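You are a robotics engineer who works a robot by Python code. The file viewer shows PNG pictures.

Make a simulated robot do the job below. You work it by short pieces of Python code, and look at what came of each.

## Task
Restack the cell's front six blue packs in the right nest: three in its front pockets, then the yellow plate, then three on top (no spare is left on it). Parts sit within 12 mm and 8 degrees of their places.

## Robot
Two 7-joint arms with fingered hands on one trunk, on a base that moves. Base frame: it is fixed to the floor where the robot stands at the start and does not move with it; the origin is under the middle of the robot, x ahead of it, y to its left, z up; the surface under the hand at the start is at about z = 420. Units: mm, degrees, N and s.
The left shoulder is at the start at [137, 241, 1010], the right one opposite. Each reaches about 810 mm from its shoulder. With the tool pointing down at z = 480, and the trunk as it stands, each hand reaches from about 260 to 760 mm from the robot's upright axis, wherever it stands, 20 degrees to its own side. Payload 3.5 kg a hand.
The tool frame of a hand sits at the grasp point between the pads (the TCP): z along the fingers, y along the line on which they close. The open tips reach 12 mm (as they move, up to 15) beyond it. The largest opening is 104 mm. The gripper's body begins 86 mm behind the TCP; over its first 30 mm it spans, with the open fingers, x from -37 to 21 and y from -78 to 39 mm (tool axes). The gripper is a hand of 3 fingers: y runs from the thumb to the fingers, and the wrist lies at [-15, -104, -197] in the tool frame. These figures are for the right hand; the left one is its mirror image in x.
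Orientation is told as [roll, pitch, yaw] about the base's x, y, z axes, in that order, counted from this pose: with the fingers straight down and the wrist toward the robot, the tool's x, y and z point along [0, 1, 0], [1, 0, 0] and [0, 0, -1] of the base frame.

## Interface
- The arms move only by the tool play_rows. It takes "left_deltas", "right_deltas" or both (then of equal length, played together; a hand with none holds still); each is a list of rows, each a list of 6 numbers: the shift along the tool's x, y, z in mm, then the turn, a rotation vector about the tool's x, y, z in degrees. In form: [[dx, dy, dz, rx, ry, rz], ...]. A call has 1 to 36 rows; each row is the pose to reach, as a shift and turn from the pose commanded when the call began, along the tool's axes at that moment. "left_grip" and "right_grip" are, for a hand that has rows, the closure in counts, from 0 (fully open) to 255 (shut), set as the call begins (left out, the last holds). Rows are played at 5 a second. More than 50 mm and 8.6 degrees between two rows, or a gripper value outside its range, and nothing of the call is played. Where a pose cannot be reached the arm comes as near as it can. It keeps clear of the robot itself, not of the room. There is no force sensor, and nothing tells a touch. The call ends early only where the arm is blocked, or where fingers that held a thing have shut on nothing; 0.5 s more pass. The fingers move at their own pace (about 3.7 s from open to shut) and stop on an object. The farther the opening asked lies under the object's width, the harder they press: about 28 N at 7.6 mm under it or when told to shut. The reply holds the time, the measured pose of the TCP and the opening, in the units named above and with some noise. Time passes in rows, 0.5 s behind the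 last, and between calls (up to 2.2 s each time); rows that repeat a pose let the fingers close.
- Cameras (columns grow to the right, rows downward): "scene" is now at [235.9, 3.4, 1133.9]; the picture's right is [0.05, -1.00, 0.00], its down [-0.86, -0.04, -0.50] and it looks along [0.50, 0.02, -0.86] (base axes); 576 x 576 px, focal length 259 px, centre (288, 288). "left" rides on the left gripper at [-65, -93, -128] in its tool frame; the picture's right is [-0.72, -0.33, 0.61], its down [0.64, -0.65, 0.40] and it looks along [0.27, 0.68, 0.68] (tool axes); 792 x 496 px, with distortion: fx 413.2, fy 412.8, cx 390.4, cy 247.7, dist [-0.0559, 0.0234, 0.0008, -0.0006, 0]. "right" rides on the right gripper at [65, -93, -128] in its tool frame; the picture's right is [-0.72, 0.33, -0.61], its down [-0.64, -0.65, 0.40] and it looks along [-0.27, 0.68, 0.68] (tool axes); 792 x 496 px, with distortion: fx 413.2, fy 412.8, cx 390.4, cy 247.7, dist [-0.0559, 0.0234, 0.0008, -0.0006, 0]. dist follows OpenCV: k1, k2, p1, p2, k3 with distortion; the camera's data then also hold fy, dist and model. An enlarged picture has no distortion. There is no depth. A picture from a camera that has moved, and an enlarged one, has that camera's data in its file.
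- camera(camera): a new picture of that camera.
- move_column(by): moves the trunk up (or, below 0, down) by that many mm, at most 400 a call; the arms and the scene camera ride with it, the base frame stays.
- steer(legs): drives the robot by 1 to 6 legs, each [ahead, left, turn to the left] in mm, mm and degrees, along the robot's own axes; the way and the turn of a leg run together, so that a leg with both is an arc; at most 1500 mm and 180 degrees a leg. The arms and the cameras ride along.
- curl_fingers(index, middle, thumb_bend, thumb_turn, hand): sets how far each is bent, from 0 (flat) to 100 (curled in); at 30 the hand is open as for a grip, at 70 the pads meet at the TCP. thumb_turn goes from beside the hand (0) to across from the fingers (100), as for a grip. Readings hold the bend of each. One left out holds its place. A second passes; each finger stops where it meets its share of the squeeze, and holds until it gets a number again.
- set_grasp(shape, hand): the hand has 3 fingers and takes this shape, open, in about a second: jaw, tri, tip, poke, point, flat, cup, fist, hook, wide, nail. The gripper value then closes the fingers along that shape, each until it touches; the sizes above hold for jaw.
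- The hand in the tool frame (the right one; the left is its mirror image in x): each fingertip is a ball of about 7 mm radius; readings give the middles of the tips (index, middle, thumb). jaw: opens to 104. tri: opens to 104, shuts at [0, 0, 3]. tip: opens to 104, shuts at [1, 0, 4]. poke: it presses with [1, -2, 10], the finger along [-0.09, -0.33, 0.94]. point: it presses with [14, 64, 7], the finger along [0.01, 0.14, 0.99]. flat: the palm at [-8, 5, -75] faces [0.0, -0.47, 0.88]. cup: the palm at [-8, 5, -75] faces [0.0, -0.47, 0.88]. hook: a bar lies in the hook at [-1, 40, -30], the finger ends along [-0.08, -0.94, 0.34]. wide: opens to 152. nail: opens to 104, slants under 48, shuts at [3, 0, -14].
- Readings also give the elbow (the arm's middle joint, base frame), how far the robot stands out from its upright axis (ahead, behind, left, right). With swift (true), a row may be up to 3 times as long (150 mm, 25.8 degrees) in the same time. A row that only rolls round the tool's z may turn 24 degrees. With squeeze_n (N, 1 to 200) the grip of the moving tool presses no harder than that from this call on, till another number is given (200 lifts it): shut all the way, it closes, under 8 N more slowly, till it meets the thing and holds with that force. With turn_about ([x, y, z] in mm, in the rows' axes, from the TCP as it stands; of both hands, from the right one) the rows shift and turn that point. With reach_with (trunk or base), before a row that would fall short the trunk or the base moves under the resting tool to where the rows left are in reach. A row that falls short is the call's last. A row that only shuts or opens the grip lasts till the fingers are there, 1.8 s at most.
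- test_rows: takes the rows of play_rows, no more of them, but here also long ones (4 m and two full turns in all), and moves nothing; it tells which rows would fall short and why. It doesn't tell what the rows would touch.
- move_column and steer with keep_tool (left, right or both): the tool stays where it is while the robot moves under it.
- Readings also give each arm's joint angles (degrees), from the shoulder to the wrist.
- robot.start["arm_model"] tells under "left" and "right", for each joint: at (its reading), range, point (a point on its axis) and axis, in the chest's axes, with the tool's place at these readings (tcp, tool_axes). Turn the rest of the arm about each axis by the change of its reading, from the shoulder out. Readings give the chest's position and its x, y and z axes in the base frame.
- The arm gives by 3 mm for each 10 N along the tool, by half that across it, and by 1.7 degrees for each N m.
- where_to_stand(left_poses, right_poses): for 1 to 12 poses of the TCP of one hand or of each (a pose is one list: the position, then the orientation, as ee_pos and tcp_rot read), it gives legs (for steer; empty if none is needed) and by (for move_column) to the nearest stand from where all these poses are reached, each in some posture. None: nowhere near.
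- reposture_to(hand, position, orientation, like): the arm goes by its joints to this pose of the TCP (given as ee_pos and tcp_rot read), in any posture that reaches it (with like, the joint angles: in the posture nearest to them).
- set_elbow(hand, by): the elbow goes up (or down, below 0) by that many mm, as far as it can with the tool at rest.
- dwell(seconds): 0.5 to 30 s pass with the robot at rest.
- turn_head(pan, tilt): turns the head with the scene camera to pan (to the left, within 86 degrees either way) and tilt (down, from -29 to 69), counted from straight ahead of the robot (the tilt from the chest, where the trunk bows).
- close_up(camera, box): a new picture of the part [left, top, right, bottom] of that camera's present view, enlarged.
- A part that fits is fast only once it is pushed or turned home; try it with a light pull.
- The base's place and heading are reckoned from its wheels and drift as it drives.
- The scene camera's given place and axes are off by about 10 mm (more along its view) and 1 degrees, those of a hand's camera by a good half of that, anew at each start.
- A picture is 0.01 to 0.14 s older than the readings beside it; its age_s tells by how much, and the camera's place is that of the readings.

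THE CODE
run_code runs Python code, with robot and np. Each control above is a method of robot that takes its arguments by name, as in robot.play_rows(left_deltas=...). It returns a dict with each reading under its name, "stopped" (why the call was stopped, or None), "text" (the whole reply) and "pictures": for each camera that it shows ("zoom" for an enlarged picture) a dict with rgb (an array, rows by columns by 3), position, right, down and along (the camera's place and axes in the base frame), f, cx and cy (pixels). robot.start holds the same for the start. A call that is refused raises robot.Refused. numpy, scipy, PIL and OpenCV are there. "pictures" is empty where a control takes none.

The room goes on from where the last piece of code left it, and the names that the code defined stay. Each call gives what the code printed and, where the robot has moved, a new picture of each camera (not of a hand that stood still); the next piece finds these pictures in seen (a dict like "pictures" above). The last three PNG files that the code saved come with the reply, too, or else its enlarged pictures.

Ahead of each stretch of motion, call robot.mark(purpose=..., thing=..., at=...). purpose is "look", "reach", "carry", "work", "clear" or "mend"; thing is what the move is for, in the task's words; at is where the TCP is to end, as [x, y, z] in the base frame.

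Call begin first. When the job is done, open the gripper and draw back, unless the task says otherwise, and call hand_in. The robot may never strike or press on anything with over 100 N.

Request:
begin()

```text
The code runs in /workdir/runs/start0.
time_s: 0.0
left_ee_pos: [428.8, 201.0, 664.4]
left_tcp_rot: [0.0, 0.0, 0.1]
left_width: 103.6
left_shape: jaw
left_bend: [30.0, 30.0, 30.0, 97.0]
left_fingertips: [[-5.6, 57.4, 3.3], [11.2, 59.0, 4.0], [0.1, -58.7, 0.8]]
left_joint angles: [7.2, 13.1, -12.8, 143.0, -1.3, -92.9, 18.1]
left_elbow: [104.5, 301.3, 715.0]
right_ee_pos: [433.2, -190.2, 673.3]
right_tcp_rot: [0.0, 0.0, 0.0]
right_width: 103.6
right_shape: jaw
right_bend: [30.0, 30.0, 30.0, 97.0]
right_fingertips: [[5.6, 58.5, 2.6], [-10.4, 58.5, 4.2], [0.4, -58.5, 2.3]]
right_joint angles: [13.8, 23.2, -21.6, 143.0, 1.4, -95.8, 31.3]
right_elbow: [137.5, -350.8, 726.1]
trunk travel left (down, up): [-110.0, 644.0]
robot x, y, heading: [-4.2, 1.2, -0.1]
stands out: [509.0, 240.0, 362.0, 418.0]
chest position: [117.4, -1.1, 1015.3]
chest axes: [[0.9451, 0.0, -0.3267], [0.0, 1.0, 0.0], [0.3267, 0.0, 0.9451]]
head pan, tilt: [2.6, 59.7]
at 0 s; pictures: scene, right, left
```

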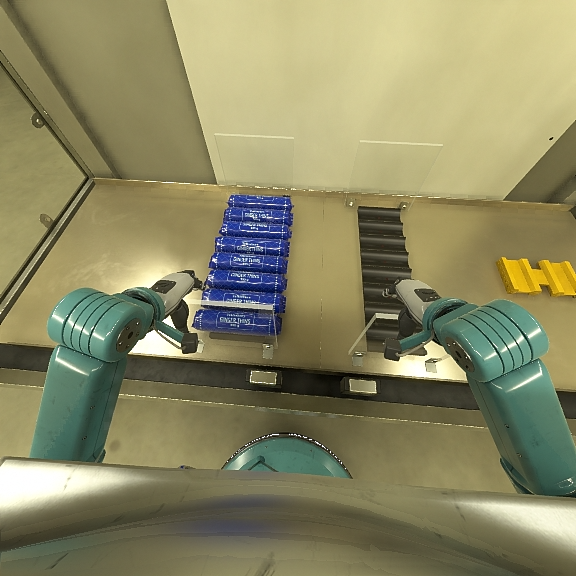

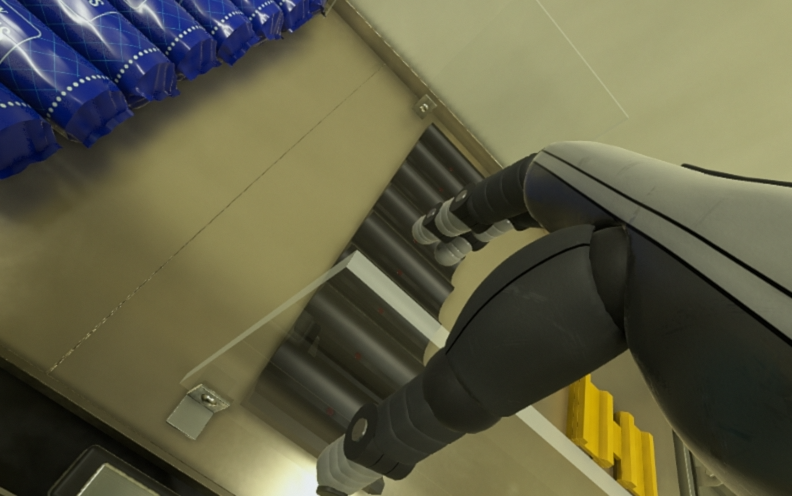

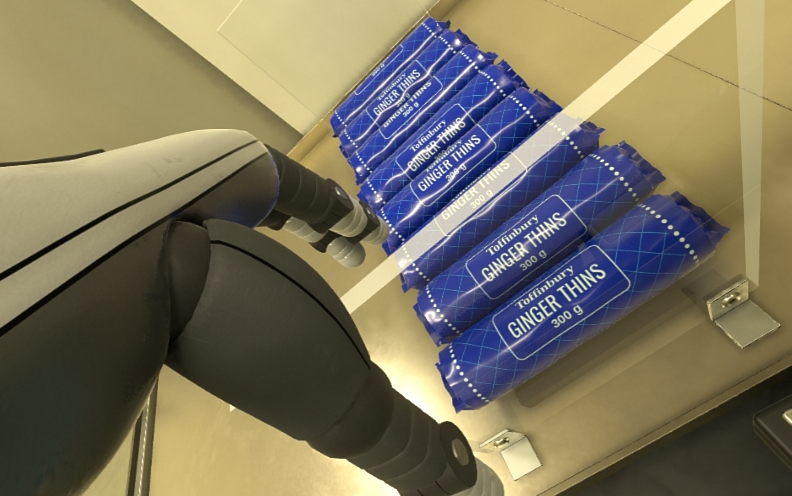

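```python
from PIL import Image
import json
print(robot.start.keys())
for k,v in robot.start['pictures'].items():
    print(k,{a:b for a,b in v.items() if a!='rgb'})
print(robot.start['arm_model'])
def save(p,name):
    Image.fromarray(np.asarray(p['rgb']).astype(np.uint8)).save(name)
z1=robot.close_up(camera='scene',box=[170,180,330,380])['pictures']['zoom']
z2=robot.close_up(camera='scene',box=[310,180,470,380])['pictures']['zoom']
z3=robot.close_up(camera='scene',box=[476,230,576,330])['pictures']['zoom']
for i,z in enumerate([z1,z2,z3]):
    print({a:b for a,b in z.items() if a!='rgb'},z['rgb'].shape)
    save(z,f'z{i}.png')
```

```text
dict_keys(['stopped', 'text', 'time_s', 'left_ee_pos', 'left_tcp_rot', 'left_width', 'left_shape', 'left_bend', 'left_fingertips', 'left_joint angles', 'left_elbow', 'right_ee_pos', 'right_tcp_rot', 'right_width', 'right_shape', 'right_bend', 'right_fingertips', 'right_joint angles', 'right_elbow', 'trunk travel left (down, up)', 'robot x, y, heading', 'stands out', 'chest position', 'chest axes', 'head pan, tilt', 'pictures', 'arm_model'])
scene {'position': array([ 235.9,    3.4, 1133.9]), 'right': array([ 0.0462, -0.9989,  0.    ]), 'down': array([-0.8625, -0.0399, -0.5045]), 'along': array([ 0.504 ,  0.0233, -0.8634]), 'f': 258.7, 'cx': 288.0, 'cy': 288.0, 'age_s': 0.043}
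right {'position': array([ 340.6, -125.2,  800.5]), 'right': array([ 0.3261, -0.7199,  0.6126]), 'down': array([-0.6526, -0.6403, -0.4051]), 'along': array([ 0.6839, -0.2677, -0.6787]), 'f': 413.2, 'cx': 390.4, 'cy': 247.7, 'fy': 412.8, 'dist': array([-0.0559,  0.0234,  0.0008, -0.0006,  0.    ]), 'model': 'radial', 'age_s': 0.029}
left {'position': array([335.6, 135.3, 794.3]), 'right': array([-0.327 , -0.7197, -0.6125]), 'down': array([-0.6525,  0.6407, -0.4046]), 'along': array([ 0.6835,  0.2674, -0.6792]), 'f': 413.2, 'cx': 390.4, 'cy': 247.7, 'fy': 412.8, 'dist': array([-0.0559,  0.0234,  0.0008, -0.0006,  0.    ]), 'model': 'radial', 'age_s': 0.053}
{'left': {'at': [7.17, 13.05, -12.77, 143.04, -1.25, -92.87, 18.08], 'range': [[-66.0, 170.0], [-23.0, 147.0], [-147.0, 147.0], [2.0, 144.0], [-164.0, 164.0], [-115.0, 115.0], [-172.0, 172.0]], 'point': [[20.0, 173.5, 0.0], [20.0, 240.5, 0.0], [31.0, 261.0, -87.4], [84.7, 302.4, -289.4], [152.7, 273.8, -231.8], [245.1, 215.1, -77.4], [290.8, 215.1, -108.1]], 'axis': [[0.0, -1.0, 0.0], [0.9922, 0.0, 0.1248], [-0.1216, -0.2258, 0.9665], [-0.1919, -0.9501, -0.2461], [-0.4884, 0.31, -0.8157], [-0.1732, -0.9506, -0.2575], [-0.8297, 0.0, 0.5581]], 'slides': [False, False, False, False, False, False, False], 'tcp': [408.3, 200.0, -229.7], 'tool_axes': [[0.0, 1.0, 0.0], [0.9451, 0.0, 0.3268], [0.3268, 0.0, -0.9451]]}, 'right': {'at': [13.76, 23.18, -21.56, 142.97, 1.36, -95.8, 31.35], 'range': [[-66.0, 170.0], [-23.0, 147.0], [-147.0, 147.0], [2.0, 144.0], [-164.0, 164.0], [-115.0, 115.0], [-172.0, 172.0]], 'point': [[20.0, -173.5, 0.0], [20.0, -240.5, 0.0], [39.8, -276.1, -80.8], [112.9, -349.5, -267.0], [173.0, -302.5, -212.7], [246.9, -204.5, -68.6], [292.5, -204.4, -99.3]], 'axis': [[0.0, -1.0, 0.0], [-0.9713, 0.0, -0.2378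], [0.2186, -0.3936, -0.8929], [0.2699, -0.8549, 0.443], [0.3903, 0.5177, 0.7614], [0.2907, -0.8539, 0.4316], [0.8297, 0.0003, -0.5583]], 'slides': [False, False, False, False, False, False, False], 'tcp': [410.0, -189.3, -220.9], 'tool_axes': [[-0.0004, 1.0, 0.0], [0.9452, 0.0003, 0.3266], [0.3266, 0.0002, -0.9452]]}}
{'position': array([ 235.9,    3.4, 1133.9]), 'right': array([ 0.0462, -0.9989,  0.    ]), 'down': array([-0.8625, -0.0399, -0.5045]), 'along': array([ 0.504 ,  0.0233, -0.8634]), 'f': 745.0, 'cx': 397.4, 'cy': 311.0, 'age_s': 0.043} (576, 576, 3)
{'position': array([ 235.9,    3.4, 1133.9]), 'right': array([ 0.0462, -0.9989,  0.    ]), 'down': array([-0.8625, -0.0399, -0.5045]), 'along': array([ 0.504 ,  0.0233, -0.8634]), 'f': 745.0, 'cx': -5.8, 'cy': 311.0, 'age_s': 0.043} (576, 576, 3)
{'position': array([ 235.9,    3.4, 1133.9]), 'right': array([ 0.0462, -0.9989,  0.    ]), 'down': array([-0.8625, -0.0399, -0.5045]), 'along': array([ 0.504 ,  0.0233, -0.8634]), 'f': 1490.1, 'cx': -1082.9, 'cy': 334.1, 'age_s': 0.043} (576, 576, 3)
at 0 s; pictures: z0.png, z1.png, z2.png
```

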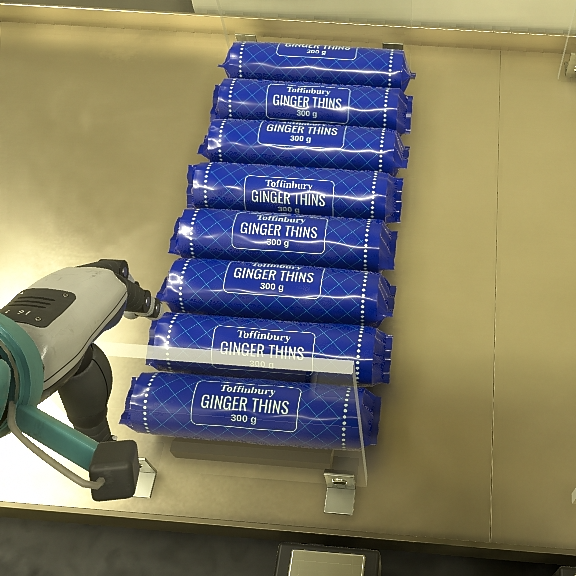

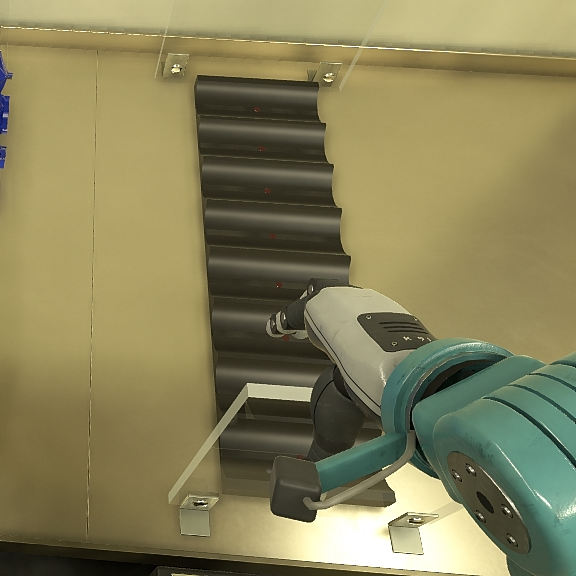

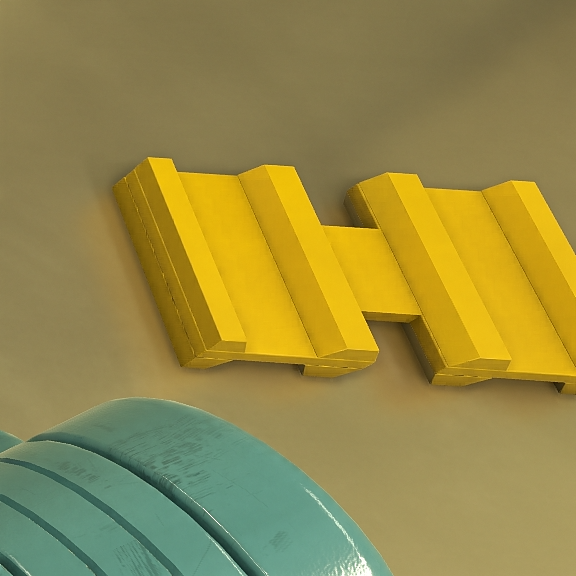

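```python
S0=robot.start['pictures']
def zoom(cam,box,name):
    z=robot.close_up(camera=cam,box=box)['pictures']['zoom']
    save(z,name); return z
za=zoom('right',[520,340,720,496],'za.png')
zb=zoom('scene',[180,270,290,380],'zb.png')
zc=zoom('scene',[335,280,445,390],'zc.png')
for z in (za,zb,zc): print({a:b for a,b in z.items() if a!='rgb'},z['rgb'].shape)
```

```text
{'position': array([ 340.6, -125.2,  800.5]), 'right': array([ 0.3261, -0.7199,  0.6126]), 'down': array([-0.6526, -0.6403, -0.4051]), 'along': array([ 0.6839, -0.2677, -0.6787]), 'f': 1258.6, 'cx': -322.6, 'cy': -283.7, 'age_s': 0.029} (498, 792, 3)
{'position': array([ 235.9,    3.4, 1133.9]), 'right': array([ 0.0462, -0.9989,  0.    ]), 'down': array([-0.8625, -0.0399, -0.5045]), 'along': array([ 0.504 ,  0.0233, -0.8634]), 'f': 1354.6, 'cx': 565.5, 'cy': 94.3, 'age_s': 0.043} (576, 576, 3)
{'position': array([ 235.9,    3.4, 1133.9]), 'right': array([ 0.0462, -0.9989,  0.    ]), 'down': array([-0.8625, -0.0399, -0.5045]), 'along': array([ 0.504 ,  0.0233, -0.8634]), 'f': 1354.6, 'cx': -246.1, 'cy': 41.9, 'age_s': 0.043} (576, 576, 3)
at 0 s; pictures: za.png, zb.png, zc.png
```

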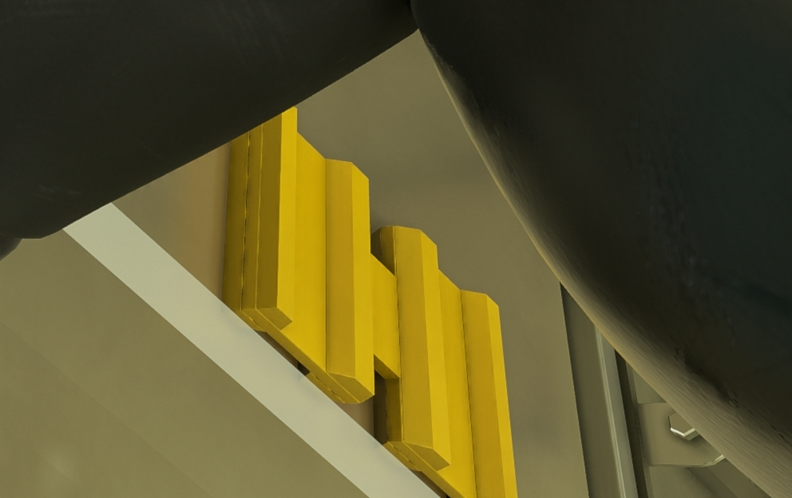

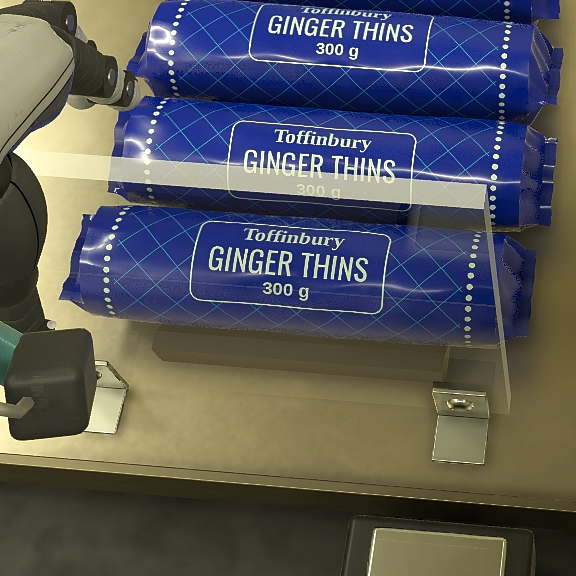

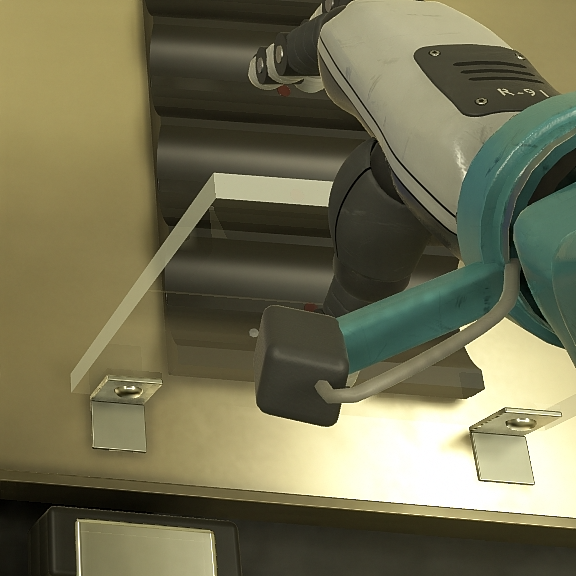

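```python
import cv2
from scipy.spatial.transform import Rotation as Rot
def ray(p,u,v):
    if 'dist' in p and p.get('dist') is not None:
        K=np.array([[p['f'],0,p['cx']],[0,p.get('fy',p['f']),p['cy']],[0,0,1.]])
        x,y=cv2.undistortPoints(np.array([[[u,v]]],float),K,np.array(p['dist']))[0,0]
    else:
        x=(u-p['cx'])/p['f']; y=(v-p['cy'])/p.get('fy',p['f'])
    d=np.array(p['right'])*x+np.array(p['down'])*y+np.array(p['along'])
    return np.array(p['position'],float),d/np.linalg.norm(d)
def onz(p,u,v,z):
    o,d=ray(p,u,v); return o+d*(z-o[2])/d[2]
def tri(*obs):
    A=np.zeros((3,3));b=np.zeros(3);rs=[]
    for p,u,v in obs:
        o,d=ray(p,u,v);M=np.eye(3)-np.outer(d,d);A+=M;b+=M@o;rs.append((o,M))
    X=np.linalg.solve(A,b)
    return X.round(1),[round(float(np.linalg.norm(M@(X-o))),1) for o,M in rs]
def proj(p,X):
    X=np.atleast_2d(np.array(X,float))-np.array(p['position'])
    x=X@np.array(p['right']);y=X@np.array(p['down']);z=X@np.array(p['along'])
    x=x/z;y=y/z
    if 'dist' in p and p.get('dist') is not None:
        k1,k2,p1,p2,k3=p['dist'];r2=x*x+y*y;k=1+k1*r2+k2*r2*r2+k3*r2**3
        x,y=x*k+2*p1*x*y+p2*(r2+2*x*x),y*k+p1*(r2+2*y*y)+2*p2*x*y
    return np.stack([p['f']*x+p['cx'],p.get('fy',p['f'])*y+p['cy']],1)
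np.set_printoptions(suppress=True,precision=1,linewidth=160)
zr1=zoom('right',[140,220,420,450],'zr1.png')
zr2=zoom('right',[280,60,520,270],'zr2.png')
zl1=zoom('left',[400,170,792,496],'zl1.png')
```

```text
at 0 s; pictures: zr1.png, zr2.png, zl1.png
```

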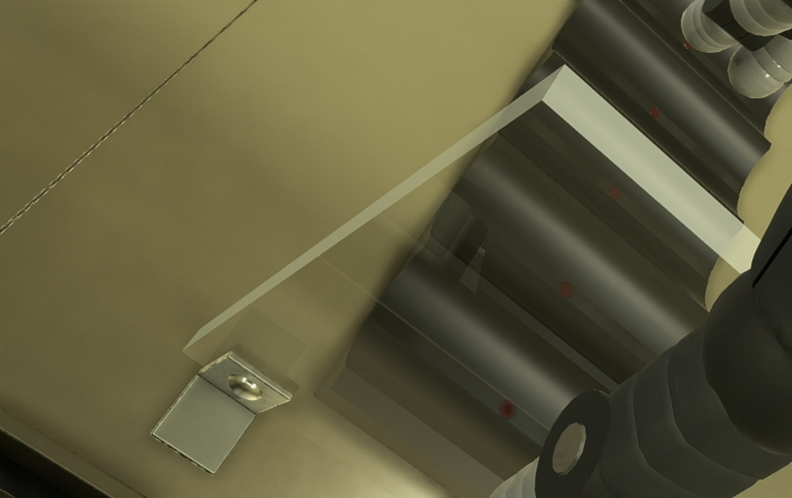

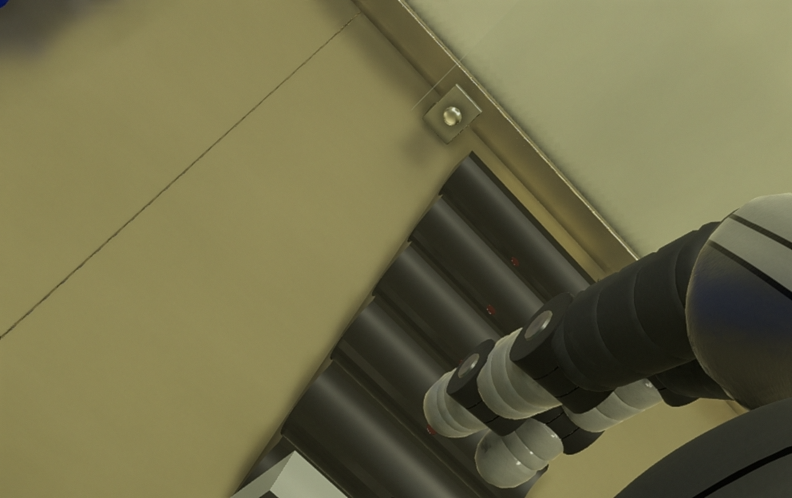

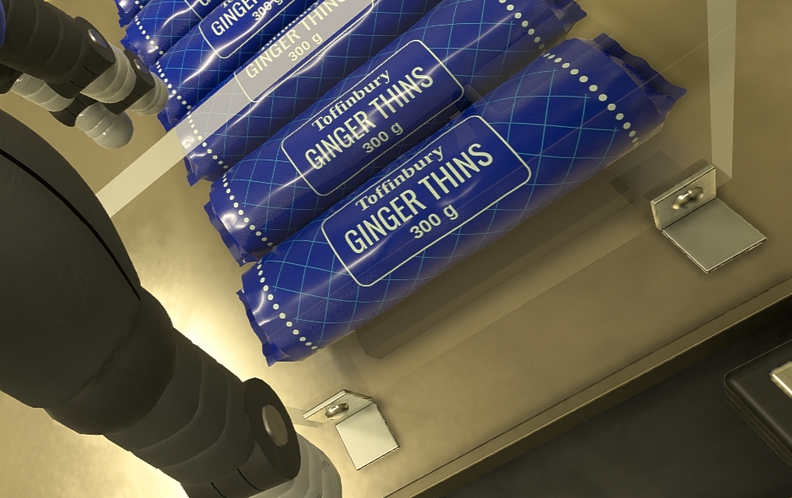

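```python
L0=S0['left'];R0=S0['right'];C0=S0['scene']
print('R bracket near-left corner',tri((zc,93,448),(zr1,151,433)))
print('R bracket near-right corner',tri((zc,146,451),(zr1,213,473)))
print('R bracket screw',tri((zc,127,390),(zr1,245,386)))
print('R pane top far-left',tri((zc,216,173),(zr1,565,65)))
print('R pane top near-left',tri((zc,214,198),(zr1,543,99)))
print('R pane bottom near-left',tri((zc,71,393),(zr1,183,350)))
print('R far screw',tri((z2,176,70),(zr2,452,116)))
print('R nest far-left top',tri((z2,197,75),(zr2,472,152)))
print('dot8',tri((z2,257,109),(zr2,514,262)))
print('dot7',tri((z2,262,148),(zr2,490,310)))
print('dot5?',tri((z2,273,236),(zr2,430,430)))
print('dot4',tri((z2,279,285),(zr1,655,113)))
print('dot3',tri((zc,284,91),(zr1,615,192)))
print('dot1',tri((zc,310,308),(zr1,507,409)))
print('L bracket near-right',tri((zb,485,463),(zl1,767,239)))
print('L bracket near-left',tri((zb,433,460),(zl1,706,272)))
print('L bracket screw',tri((zb,460,404),(zl1,686,199)))
print('L pane top right far',tri((zb,485,184),(L0,722,-18)))
print('pack1 300 0',tri((zb,279,290),(zl1,430,226)))
print('pack1 G',tri((zb,214,259),(zl1,355,243)))
print('pack1 S',tri((zb,361,268),(zl1,483,157)))
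print('pack2 G',tri((zb,250,161),(zl1,314,160)))
print('pack2 S',tri((zb,388,169),(zl1,424,78)))
print('plate rib1 near top left',tri((z3,222,341),(za,278,308)))
print('plate rib1 near top right',tri((z3,246,342),(za,293,321)))
print('plate rib2 near top right',tri((z3,379,350),(za,374,390)))
print('plate rib2 near top left',tri((z3,349,349),(za,356,375)))
print('plate rib2 far top left',tri((z3,266,165),(za,351,162)))
print('plate rib2 far top right',tri((z3,293,166),(za,368,178)))
print('plate rib3 far top left',tri((z3,388,173),(za,420,229)))
print('plate rib3 far top right',tri((z3,417,174),(za,436,245)))
print('plate rib4 far top left',tri((z3,513,180),(za,486,293)))
print('plate rib4 far top right',tri((z3,535,181),(za,498,305)))
print('plate rib3 near top right',tri((z3,511,360),(za,450,465)))
```

```text
R bracket near-left corner (array([ 419.8, -171.8,  395.7]), [3.4, 3.4])
R bracket near-right corner (array([ 417.3, -198.3,  405.1]), [3.7, 3.7])
R bracket screw (array([ 451.8, -192.2,  396. ]), [3.3, 3.3])
R pane top far-left (array([ 460. , -162.9,  666.3]), [1.5, 1.5])
R pane top near-left (array([ 451.2, -162.6,  663.5]), [2.2, 2.2])
R pane bottom near-left (array([ 454.5, -164.8,  378.6]), [2.6, 2.6])
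R far screw (array([1018.7, -202.3,  444.4]), [1.3, 1.3])
R nest far-left top (array([1022.6, -233. ,  433.6]), [1.5, 1.5])
dot8 (array([ 978.1, -311. ,  419.2]), [1.2, 1.2])
dot7 (array([ 911.2, -309.3,  417.3]), [1.4, 1.4])
dot5? (array([ 776.1, -306.3,  412.4]), [1.9, 1.9])
dot4 (array([ 706.1, -303.6,  413.4]), [2.6, 2.6])
dot3 (array([ 636.7, -300.8,  413.8]), [2.6, 2.6])
dot1 (array([ 480.3, -275.1,  460.9]), [3.8, 3.8])
L bracket near-right (array([404.6,  54.8, 459.2]), [11.1, 11.1])
L bracket near-left (array([404.3,  80.4, 463.6]), [10.6, 10.6])
L bracket screw (array([429.2,  66.9, 473.9]), [10.9, 10.9])
L pane top right far (array([452.1,  40.3, 679.3]), [8.6, 8.6])
pack1 300 0 (array([481.7, 160.2, 480.1]), [11.6, 11.6])
pack1 G (array([522.5, 210.5, 424.8]), [10.4, 10.4])
pack1 S (array([493.2, 118.4, 484.9]), [12.1, 12.1])
pack2 G (array([599.9, 205.5, 404.9]), [7.7, 7.7])
pack2 S (array([564.4, 112.2, 461.9]), [11.1, 11.1])
plate rib1 near top left (array([ 651.7, -654.7,  465.4]), [1.6, 1.6])
plate rib1 near top right (array([ 652. , -667.3,  464.9]), [1.5, 1.5])
plate rib2 near top right (array([ 651.6, -733.8,  464.8]), [0.3, 0.3])
plate rib2 near top left (array([ 651.3, -718.4,  465. ]), [0.4, 0.4])
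plate rib2 far top left (array([ 772. , -728.3,  461.3]), [1.1, 1.1])
plate rib2 far top right (array([ 770.4, -741.6,  462.9]), [1.4, 1.4])
plate rib3 far top left (array([ 768.2, -791.6,  463.2]), [0.8, 0.8])
plate rib3 far top right (array([ 768.1, -807.7,  463.1]), [1.0, 1.0])
plate rib4 far top left (array([ 766.9, -858.6,  463.2]), [0.4, 0.4])
plate rib4 far top right (array([ 766.1, -869.9,  463.7]), [0.6, 0.6])
plate rib3 near top right (array([ 648.4, -799.8,  464.2]), [0.9, 0.9])
at 0 s; pictures: none, as the robot has not moved
```

```python
R00=np.array([[0,1,0],[1,0,0],[0,0,-1.]]).T
def Rt(rpy): return Rot.from_euler('xyz',rpy,degrees=True).as_matrix()@R00
def rpy_of(R): return Rot.from_matrix(R@R00.T).as_euler('xyz',degrees=True)
def tips(r,h):
    return np.array(r[h+'_ee_pos'])+np.array(r[h+'_fingertips'])@Rt(r[h+'_tcp_rot']).T
def draw(p,pts,name,rad=None,col=(255,0,0),lines=None):
    im=np.ascontiguousarray(np.asarray(p['rgb']).astype(np.uint8)).copy()
    pts=np.atleast_2d(pts)
    for X,(u,v) in zip(pts,proj(p,pts)):
        d=(X-p['position'])@p['along']
        r=3 if rad is None else p['f']*rad/d
        if d>0 and abs(u)<5000 and abs(v)<5000: cv2.circle(im,(int(round(u*4)),int(round(v*4))),int(r*4),col,1,cv2.LINE_AA,2)
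    if name: Image.fromarray(im).save(name)
    return im
st=robot.start
t1=zoom('scene',[175,255,225,305],'t1.png')
t2=zoom('scene',[365,270,415,320],'t2.png')
t3=zoom('right',[390,195,510,285],'t3.png')
t4=zoom('left',[300,195,420,285],'t4.png')
t5=zoom('right',[290,410,410,496],'t5.png')
t6=zoom('left',[420,410,540,496],'t6.png')
a=np.hstack([draw(t1,tips(st,'left'),None,7),draw(t2,tips(st,'right'),None,7)])
Image.fromarray(a).save('a.png')
b=np.vstack([np.hstack([draw(t4,tips(st,'left'),None,7),draw(t3,tips(st,'right'),None,7)]),np.hstack([draw(t6,tips(st,'left'),None,7),draw(t5,tips(st,'right'),None,7)])])
Image.fromarray(b).save('b.png')
print(a.shape,b.shape,[t['rgb'].shape for t in (t1,t2,t3,t4,t5,t6)])
import os
for i in range(1,7): os.remove(f't{i}.png')
```

```text
(576, 1152, 3) (996, 1584, 3) [(576, 576, 3), (576, 576, 3), (498, 792, 3), (498, 792, 3), (498, 792, 3), (498, 792, 3)]
at 0 s; pictures: a.png, b.png
```

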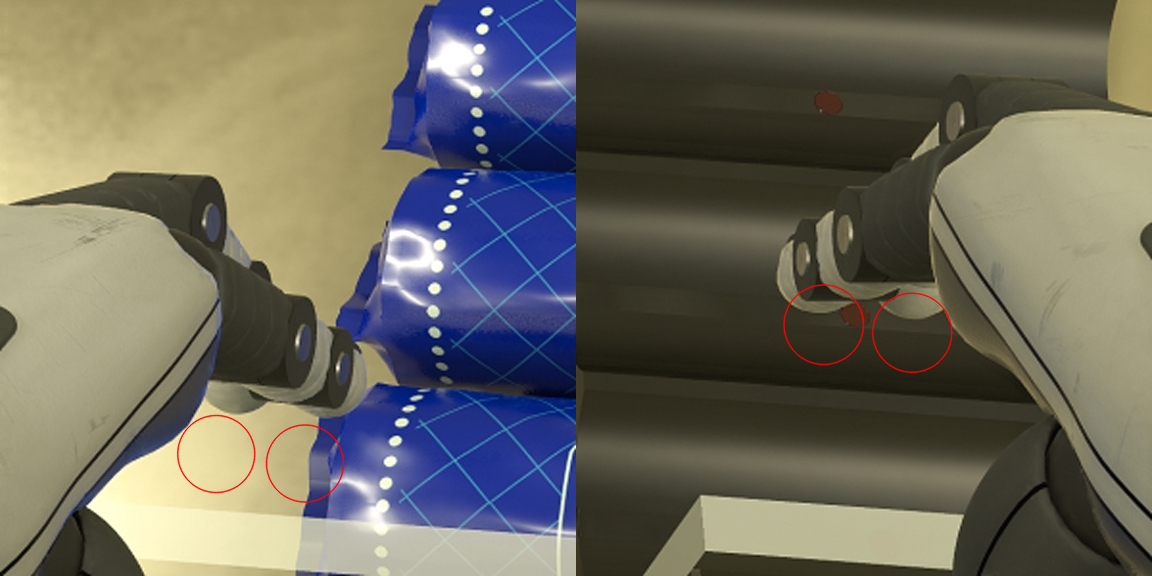

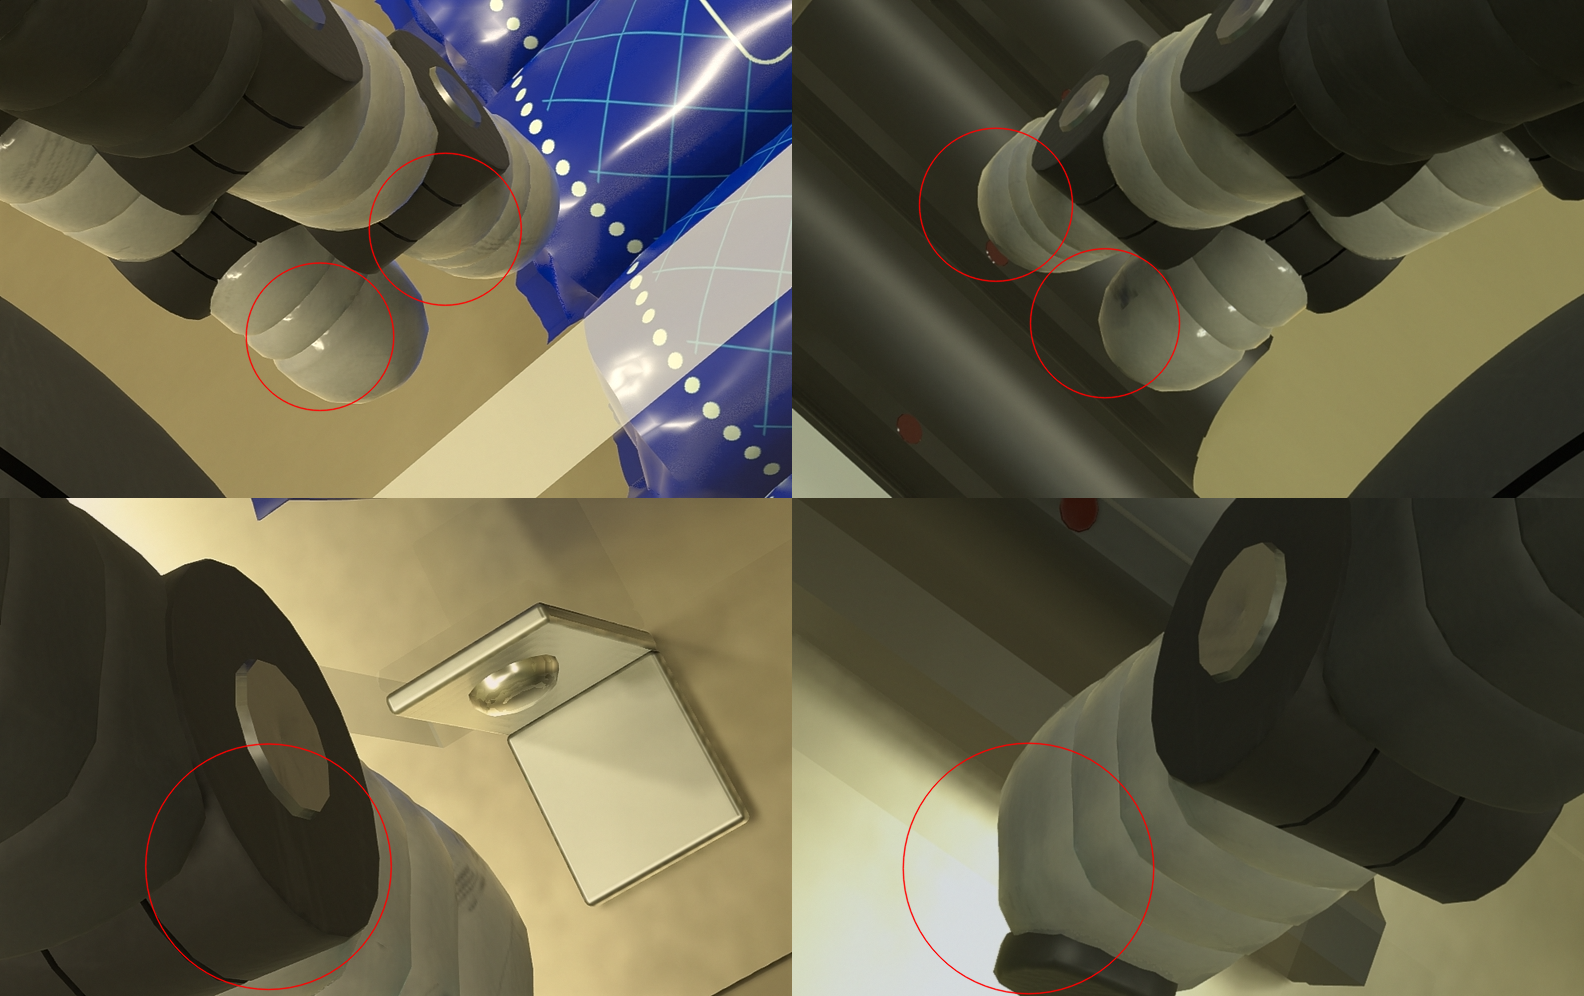

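```python
zr3=zoom('right',[0,0,300,190],'zr3.png')
zl2=zoom('left',[470,0,792,260],'zl2.png')
zs3=zoom('scene',[235,260,315,340],'zs3.png')
```

```text
at 0 s; pictures: zr3.png, zl2.png, zs3.png
```

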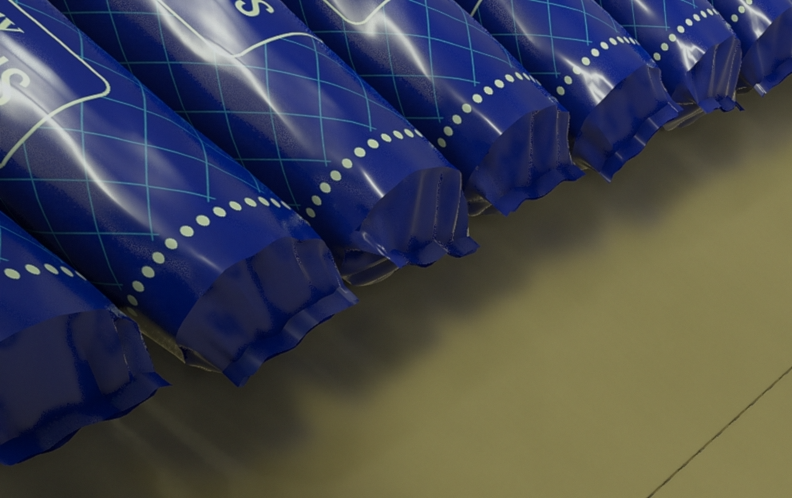

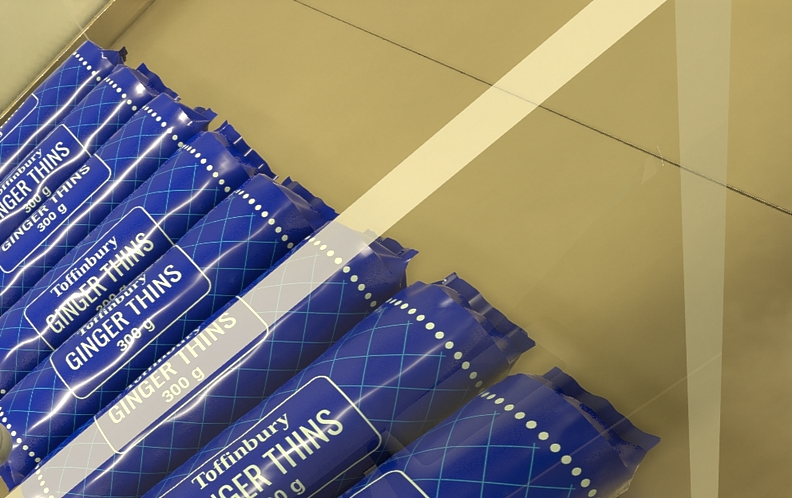

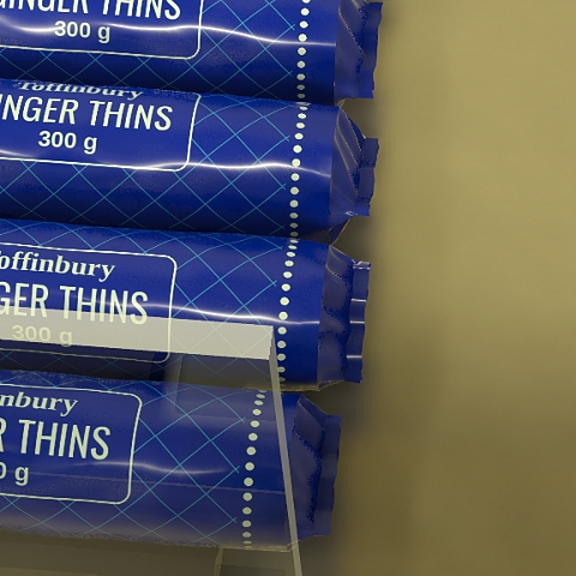

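```python
zl3=zoom('left',[310,10,590,250],'zl3.png')
zs4=zoom('scene',[200,185,305,290],'zs4.png')
zs5=zoom('scene',[200,110,460,230],'zs5.png')
```

```text
at 0 s; pictures: zl3.png, zs4.png, zs5.png
```

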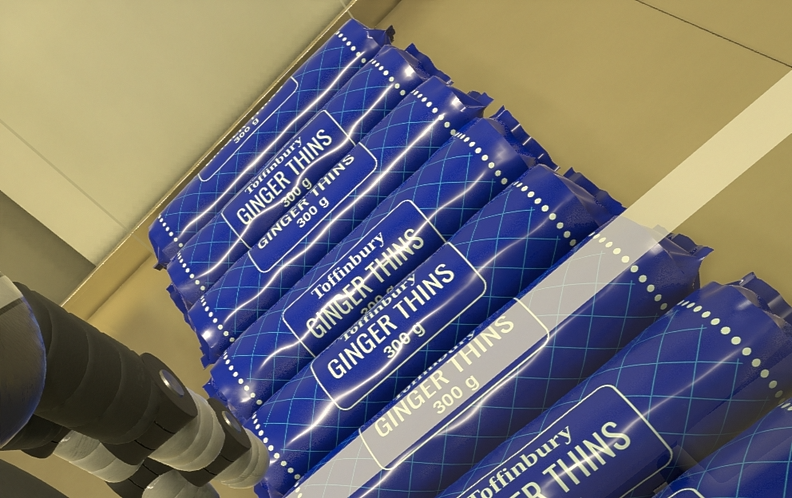

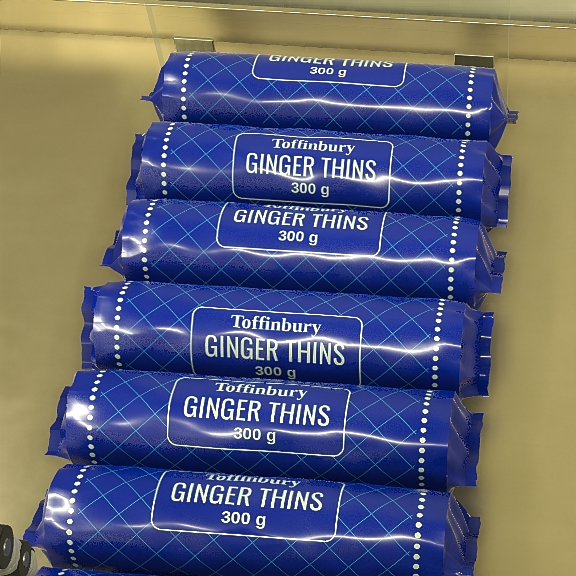

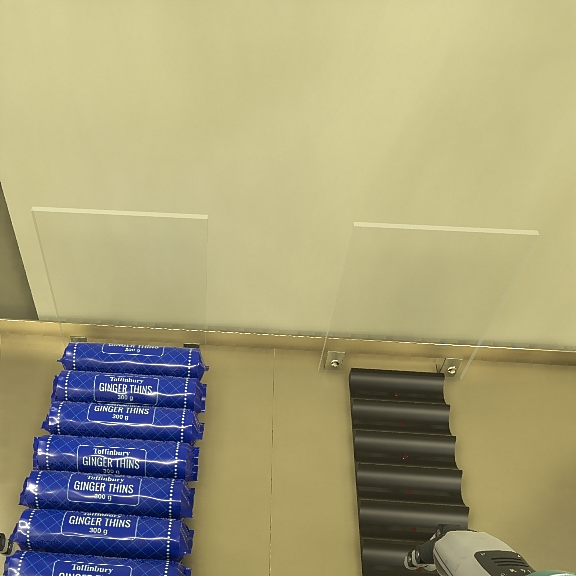

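```python
from scipy.optimize import least_squares
for p in (z1,z2,z3,zb,zc,t1,t2,zs3,zs4,zs5,C0): p['cam']='scene'
for p in (za,zr1,zr2,zr3,t3,t5,R0): p['cam']='right'
for p in (zl1,zl2,zl3,t4,t6,L0): p['cam']='left'
def zoom(cam,box,name=None):
    z=robot.close_up(camera=cam,box=[int(b) for b in box])['pictures']['zoom']; z['cam']=cam
    if name: save(z,name)
    return z
CAL={c:np.zeros(6) for c in ('scene','left','right')}
def cor(p,cal=None):
    c=(cal or CAL)[p['cam']]
    A=np.stack([p['right'],p['down'],p['along']],1)
    q=dict(p); q['position']=np.array(p['position'])+A@c[3:]
    A2=A@Rot.from_rotvec(np.radians(c[:3])).as_matrix()
    q['right'],q['down'],q['along']=A2.T
    return q
W={}
W['Rb_nl']=[(zc,93,448),(zr1,151,433)]
W['Rb_nr']=[(zc,146,451),(zr1,213,473)]
W['Rb_screw']=[(zc,127,390),(zr1,245,386)]
W['Rp_tfl']=[(zc,216,173),(zr1,565,65),(t2,701-576,495)]
W['Rp_tnl']=[(zc,214,198),(zr1,543,99),(t2,706-576,551)]
W['Rp_bnl']=[(zc,71,393),(zr1,183,350)]
W['Rfar_screw']=[(z2,176,70),(zr2,452,116)]
W['Rn_flt']=[(z2,197,75),(zr2,472,152)]
W['dot8']=[(z2,257,109),(zr2,514,262)]
W['dot7']=[(z2,262,148),(zr2,490,310)]
W['dot5']=[(z2,273,236),(zr2,430,430)]
W['dot4']=[(t2,828-576,102),(zr1,655,113),(t3,909-792,428)]
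W['dot3']=[(t2,854-576,315),(zr1,615,192)]
W['Lb_nr']=[(zb,485,463),(zl1,767,239)]
W['Lb_nl']=[(zb,433,460),(zl1,706,272)]
W['Lb_screw']=[(zb,460,404),(zl1,686,199)]
W['Lb2_nr']=[(zb,116,433),(zl1,399,446)]
W['p1_0']=[(zb,279,290),(zl1,430,226)]
W['p1_G']=[(zb,214,259),(zl1,355,243)]
W['p1_S']=[(zb,361,268),(zl1,483,157)]
W['p2_G']=[(zb,250,161),(zl1,314,160)]
W['p2_S']=[(zb,388,169),(zl1,424,78)]
W['p3_0']=[(zs4,236,518),(zl3,450,400)]
W['p3_G']=[(zs4,178,492),(zl3,384,428)]
W['p4_0']=[(zs4,248,434),(zl3,400,347)]
W['p4_G']=[(zs4,190,406),(zl3,335,370)]
W['p4_S']=[(zs4,323,415),(zl3,445,274),(zr3,255,5)]
W['p6_0']=[(zs4,292,236),(zl3,310,217)]
W['p7_G']=[(zs4,252,163),(zl3,244,214)]
W['p7_S']=[(zs4,370,168),(zl3,325,138)]
W['p8_0']=[(zs4,322,71),(zl3,244,134)]
W['p3_fin_far']=[(zs3,378,138),(zl2,419,251),(zr3,358,300)]
W['p3_fin_near']=[(zs3,369,215),(zr3,240,388)]
W['p2_fin_far']=[(zs3,370,263),(zl2,455,272),(zr3,171,385)]
W['Rfp_tl']=[(zs5,354,224),(R0,535,0)]
del W['Rfp_tl']
# tool-frame points (right hand's frame; left mirrored)
T={}
T['idx_d']=[(t1,343,368,st,'left'),(t2,227,258,st,'right'),(t4,456,94,st,'left'),(t3,292,102,st,'right')]
T['idx_m']=[(t1,303,341,st,'left'),(t2,268,233,st,'right'),(t3,453,8,st,'right')]
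T['th_d']=[(t6,282,240,st,'left'),(t5,451,114,st,'right')]
T['idx_tip']=[(t1,329,380,st,'left'),(t2,238,275,st,'right'),(t4,488,207,st,'left'),(t3,258,200,st,'right')]
T['mid_tip']=[(t1,238,376,st,'left'),(t2,339,281,st,'right'),(t4,358,333,st,'left'),(t3,378,321,st,'right')]
TP={'idx_tip':[5.6,58.5,3],'mid_tip':[-10.8,58.7,4.1]}
T0={'idx_d':[14,65,-10],'idx_m':[17,66,-35],'th_d':[8,-55,-20],**TP}
def tw(r,h,x):
    x=np.array(x,float)*([1,1,1] if h=='right' else [-1,1,1])
    return np.array(r[h+'_ee_pos'])+Rt(r[h+'_tcp_rot'])@x
SAMEZ=[(['Rb_nl','Rb_nr','Lb_nr','Lb_nl','Lb2_nr'],0.7),(['dot8','dot7','dot5','dot4','dot3'],0.5),(['Rp_tfl','Rp_tnl'],0.5),(['Rb_screw','Lb_screw','Rfar_screw'],1.)]
W['pl1']=[(z3,222,341),(za,278,308)]
W['pl2']=[(z3,246,342),(za,293,321)]
W['pl3']=[(z3,379,350),(za,374,390)]
W['pl4']=[(z3,349,349),(za,356,375)]
W['pl5']=[(z3,266,165),(za,351,162)]
W['pl6']=[(z3,293,166),(za,368,178)]
W['pl7']=[(z3,388,173),(za,420,229)]
W['pl8']=[(z3,417,174),(za,436,245)]
W['pl9']=[(z3,513,180),(za,486,293)]
W['pl10']=[(z3,535,181),(za,498,305)]
W['pl11']=[(z3,511,360),(za,450,465)]
SAMEZ.append(([f'pl{i}' for i in range(1,12)],0.5))
def BA(verbose=True):
    global CAL,PW,PT
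    wn=list(W);tn=list(T);cams=['scene','left','right']
    x0=np.concatenate([CAL[c] for c in cams]+[tri(*[(cor(p),u,v) for p,u,v in W[n]])[0] for n in wn]+[np.array(T0[n],float) for n in tn])
    def unpack(x):
        cal={c:x[6*i:6*i+6] for i,c in enumerate(cams)}
        P=x[18:].reshape(-1,3)
        return cal,dict(zip(wn,P[:len(wn)])),dict(zip(tn,P[len(wn):]))
    def res(x,lab=False):
        cal,pw,pt=unpack(x);r=[];cache={};L=[]
        def cc(p):
            if id(p) not in cache: cache[id(p)]=cor(p,cal)
            return cache[id(p)]
        def ob(p,X,u,v,smm,n):
            q=cc(p);d=(X-q['position'])@q['along'];s=np.hypot(1.2,smm*p['f']/d)
            r.append((proj(q,X)[0]-[u,v])/s);L.append((n,p['cam']))
        for n in wn:
            for p,u,v in W[n]: ob(p,pw[n],u,v,0.5,n)
        for n in tn:
            for p,u,v,rd,h in T[n]: ob(p,tw(rd,h,pt[n]),u,v,0.7,n)
            if n in TP: r.append((pt[n]-TP[n])/1.0);L.append((n,'prior'))
        for names,s in SAMEZ:
            z=np.array([pw[n][2] for n in names]);r.append((z-z.mean())/s);L.append((names[0],'z'))
        for c in cams:
            k=1 if c=='scene' else 0.6
            r.append(cal[c]/(k*np.array([.8,.8,.8,7,7,10])));L.append((c,'prior'))
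        if lab: return list(zip(L,r))
        return np.concatenate(r)
    s=least_squares(res,x0,loss='soft_l1',f_scale=2,x_scale='jac')
    CAL,PW,PT=unpack(s.x)
    cov=np.linalg.inv(s.jac.T@s.jac);sd=np.sqrt(np.diag(cov))
    for i,c in enumerate(cams): print(c,np.round(CAL[c],2).tolist(),np.round(sd[6*i:6*i+6],2).tolist())
    if verbose:
        for i,n in enumerate(wn): print(n,PW[n],sd[18+3*i:21+3*i])
        print(PT)
    print('cost',s.cost,[(l,r) for l,r in res(s.x,True) if np.abs(r).max()>2.2])
BA()
```

```text
scene [-1.16, -0.53, -0.69, 3.39, 1.16, -1.69] [0.37, 0.26, 0.08, 2.71, 3.46, 2.54]
left [-0.67, 0.38, -0.3, -4.72, -2.68, 11.09] [0.32, 0.32, 0.21, 1.42, 1.38, 2.51]
right [0.21, -0.75, 0.84, -3.22, -0.24, -1.44] [0.25, 0.28, 0.19, 1.26, 1.19, 2.44]
Rb_nl [ 405.9 -162.4  422.4] [2.8 1.8 5.1]
Rb_nr [ 405.  -189.3  422.3] [2.8 2.  5.1]
Rb_screw [ 428.5 -174.9  452.8] [2.8 1.9 5.8]
Rp_tfl [ 440.7 -153.3  684.5] [1.7 1.1 2.5]
Rp_tnl [ 431.  -152.6  684.6] [1.7 1.1 2.6]
Rp_bnl [ 431.3 -150.   440.8] [ 3.4  2.1 10.2]
Rfar_screw [ 987.2 -189.7  453.2] [11.8  3.4  5.8]
Rn_flt [ 967.8 -216.7  457.7] [10.7  3.2  7. ]
dot8 [ 924.4 -287.8  445. ] [8.1 3.6 5.1]
dot7 [ 860.7 -285.8  445. ] [7.2 3.5 5.1]
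dot5 [ 732.  -281.7  445. ] [5.5 3.2 5.1]
dot4 [ 669.1 -280.2  445.1] [4.7 3.  5.1]
dot3 [ 604.7 -278.6  445.1] [3.9 3.  5.1]
Lb_nr [407.3  54.4 422.3] [2.4 1.  5.1]
Lb_nl [407.8  81.8 422.3] [2.4 1.  5.1]
Lb_screw [430.2  68.9 452.1] [2.5 1.1 5.7]
Lb2_nr [410.9 250.2 422.4] [2.4 2.5 5.1]
p1_0 [472.8 161.7 484.8] [3.4 1.8 7.4]
p1_G [486.3 196.8 488.5] [4.4 2.7 9.3]
p1_S [486.2 121.4 485.2] [3.2 1.2 6. ]
p2_G [548.5 191.7 477.1] [4.6 2.3 7.5]
p2_S [545.2 115.2 480.9] [3.8 1.3 5.8]
p3_0 [619.  157.7 480.3] [4.7 1.7 5.9]
p3_G [633.9 191.7 479.6] [5.2 2.2 6.4]
p4_0 [680.5 161.4 469.9] [5.7 1.9 6.4]
p4_G [692.8 195.7 477.5] [6.  2.4 6.6]
p4_S [688.  119.3 478.1] [5.3 1.6 5.3]
p6_0 [826.3 154.6 472.3] [8.3 2.3 7.2]
p7_G [884.2 187.8 473.8] [9.7 2.9 7.8]
p7_S [889.9 113.1 467.7] [9.5 2.  7.6]
p8_0 [971.5 153.3 471.5] [11.7  2.7  8.4]
p3_fin_far [606.6  27.1 456.4] [4.  1.3 4.4]
p3_fin_near [537.6  25.2 461. ] [3.8 1.1 4.9]
p2_fin_far [577.4  28.  462.6] [4.  1.1 5.4]
pl1 [ 660.5 -670.7  436.9] [4.7 7.1 5.9]
pl2 [ 660.5 -683.1  436.9] [4.7 7.2 5.9]
pl3 [ 660.2 -751.3  436.8] [4.7 8.  5.9]
pl4 [ 659.9 -735.8  436.8] [4.7 7.8 5.9]
pl5 [ 779.5 -737.5  436.9] [6.  8.2 5.9]
pl6 [ 779.2 -752.9  437. ] [6.  8.4 5.9]
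pl7 [ 777.4 -804.5  436.9] [6.  9.  5.9]
pl8 [ 777.1 -820.5  436.9] [6.  9.2 5.9]
pl9 [ 776.  -872.6  436.8] [6.  9.8 5.9]
pl10 [ 775.6 -884.7  436.8] [ 6.  10.   5.9]
pl11 [ 656.3 -818.1  436.7] [4.6 8.8 5.9]
{'idx_d': array([ 16.3,  51.3, -14.5]), 'idx_m': array([ 17.4,  44.1, -36.3]), 'th_d': array([  9.9, -50.7, -16.5]), 'idx_tip': array([ 7.3, 58.3,  3. ]), 'mid_tip': array([-9.9, 58.6,  4.1])}
cost 752.6301611343814 [(('Rb_nl', 'scene'), array([-1.7, -5.5])), (('Rb_nl', 'right'), array([0.2, 6.1])), (('Rb_nr', 'scene'), array([-2. , -4.1])), (('Rb_nr', 'right'), array([0.4, 6.4])), (('Rb_screw', 'scene'), array([-1. , -5.2])), (('Rb_screw', 'right'), array([-0.1,  3.4])), (('Rp_bnl', 'scene'), array([-0.2, -8.6])), (('Rfar_screw', 'scene'), array([ 2.2, -3.5])), (('Rfar_screw', 'right'), array([-3.9,  0.6])), (('Rn_flt', 'scene'), array([ 4. , -0.3])), (('dot3', 'right'), array([-0. ,  2.2])), (('p4_S', 'scene'), array([-0.3,  2.5])), (('p4_S', 'right'), array([52.3, -3.9])), (('p3_fin_far', 'scene'), array([-2.1, 43.4])), (('p3_fin_far', 'right'), array([20. , -1.2])), (('p3_fin_near', 'scene'), array([-0.5, 82.5])), (('p2_fin_far', 'scene'), array([-1.3,  2.4])), (('p2_fin_far', 'right'), array([ 85.9, -34.1]))]
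at 0 s; pictures: none, as the robot has not moved
```

```python
W['p4_S']=[(zs4,323,415),(zl3,445,274)]
W['p3_S']=[(zs4,316,501),(zl3,505,326),(zr3,255,5)]
W['p3_fin_far']=[(zs3,378,138),(zl2,419,251)]
del W['p3_fin_near']
W['p2_fin_far']=[(zs3,370,263),(zl2,455,272),(zr3,358,300)]
W['p2_fin_near']=[(zs3,362,383),(zl2,535,343),(zr3,240,388)]
W['p1_fin_far']=[(zs3,341,416),(zl2,558,366),(zr3,171,385)]
W['p1_fin_near']=[(zs3,331,536),(zl2,661,439)]
CAL={c:np.zeros(6) for c in CAL}
BA()
```

```text
scene [-0.64, -0.39, -0.74, 2.21, 5.51, -5.31] [0.33, 0.24, 0.07, 2.56, 3.19, 2.19]
left [0.45, -0.29, -0.37, -3.09, 1.91, 7.55] [0.27, 0.3, 0.18, 1.36, 1.24, 2.19]
right [-0.08, -0.69, -0.29, -3.4, 0.08, -5.33] [0.23, 0.26, 0.12, 1.17, 1.11, 1.96]
Rb_nl [ 404.  -165.1  419.5] [2.2 1.5 4.7]
Rb_nr [ 403.8 -192.4  419.5] [2.2 1.7 4.7]
Rb_screw [ 427.8 -178.8  445. ] [2.3 1.6 4.7]
Rp_tfl [ 442.2 -155.3  681. ] [1.7 1.  2.4]
Rp_tnl [ 432.3 -154.7  681.1] [1.6 1.1 2.4]
Rp_bnl [ 432.4 -155.4  420. ] [3.3 1.9 9.4]
Rfar_screw [ 999.  -191.6  445.1] [8.8 2.7 4.7]
Rn_flt [1000.  -221.4  436.5] [10.2  3.1  6.4]
dot8 [ 955.7 -297.7  423.5] [7.8 3.5 4.7]
dot7 [ 888.8 -296.3  423.5] [7.  3.3 4.7]
dot5 [ 753.3 -293.3  423.5] [5.3 3.  4.7]
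dot4 [ 687.1 -292.1  423.5] [4.5 2.8 4.7]
dot3 [ 619.7 -290.4  423.5] [3.8 2.7 4.7]
Lb_nr [409.5  54.1 419.5] [2.2 0.9 4.6]
Lb_nl [410.2  81.8 419.4] [2.2 1.  4.6]
Lb_screw [433.5  68.1 444.9] [2.2 0.9 4.6]
Lb2_nr [414.  251.7 419.5] [2.3 2.2 4.7]
p1_0 [474.5 162.  484.8] [3.3 1.6 6.9]
p1_G [487.5 196.9 490.3] [4.1 2.4 8.5]
p1_S [487.7 121.4 485.8] [3.  1.1 5.6]
p2_G [548.1 190.7 483. ] [4.3 2.  6.7]
p2_S [546.  114.7 484.3] [3.5 1.1 5.2]
p3_0 [617.6 156.5 488. ] [4.2 1.5 5.1]
p3_G [631.5 190.  488.8] [4.6 1.8 5.4]
p4_0 [677.4 159.7 480.4] [5.  1.6 5.4]
p4_G [688.8 193.4 489. ] [5.2 2.  5.5]
p4_S [687.3 117.8 488.5] [4.8 1.3 4.9]
p6_0 [818.7 152.  487.6] [6.9 1.9 5.8]
p7_G [873.8 184.2 491.5] [8.1 2.3 6.3]
p7_S [880.4 110.9 484.8] [7.9 1.7 6.1]
p8_0 [957.9 149.9 491.7] [9.6 2.2 6.6]
p3_fin_far [662.9  27.8 423.8] [6.3 1.3 6.3]
p2_fin_far [581.5  26.6 463.9] [3.  0.9 3.6]
pl1 [ 655.9 -664.2  450.6] [3.9 5.5 4.4]
pl2 [ 656.  -676.5  450.6] [3.9 5.6 4.4]
pl3 [ 656.4 -744.4  450.5] [3.9 6.2 4.4]
pl4 [ 656.  -728.9  450.5] [3.9 6.  4.4]
pl5 [ 774.8 -731.   450.5] [4.9 6.4 4.4]
pl6 [ 774.7 -746.3  450.5] [5.  6.5 4.4]
pl7 [ 773.4 -797.8  450.5] [4.9 7.1 4.4]
pl8 [ 773.3 -813.9  450.5] [4.9 7.2 4.4]
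pl9 [ 772.7 -865.9  450.5] [4.9 7.8 4.4]
pl10 [ 772.4 -878.   450.5] [4.9 7.9 4.4]
pl11 [ 653.1 -810.9  450.6] [3.9 6.8 4.4]
p3_S [631.5 115.  487.5] [3.3 1.2 3.5]
p2_fin_near [535.8  27.4 447.9] [2.7 0.9 3.7]
p1_fin_far [515.8  33.6 458.7] [2.5 0.8 3.5]
p1_fin_near [467.5  34.3 458.2] [2.4 0.8 4.3]
{'idx_d': array([ 14.9,  52.2, -13.5]), 'idx_m': array([ 16.4,  44.3, -36.4]), 'th_d': array([ 14.9, -57.8, -29.2]), 'idx_tip': array([ 6.3, 58.6,  3.1]), 'mid_tip': array([-11.1,  58.8,   3.9])}
cost 91.61910154751166 [(('p3_fin_far', 'scene'), array([1. , 3.6])), (('p3_fin_far', 'left'), array([-34.6,  -0.9]))]
at 0 s; pictures: none, as the robot has not moved
```

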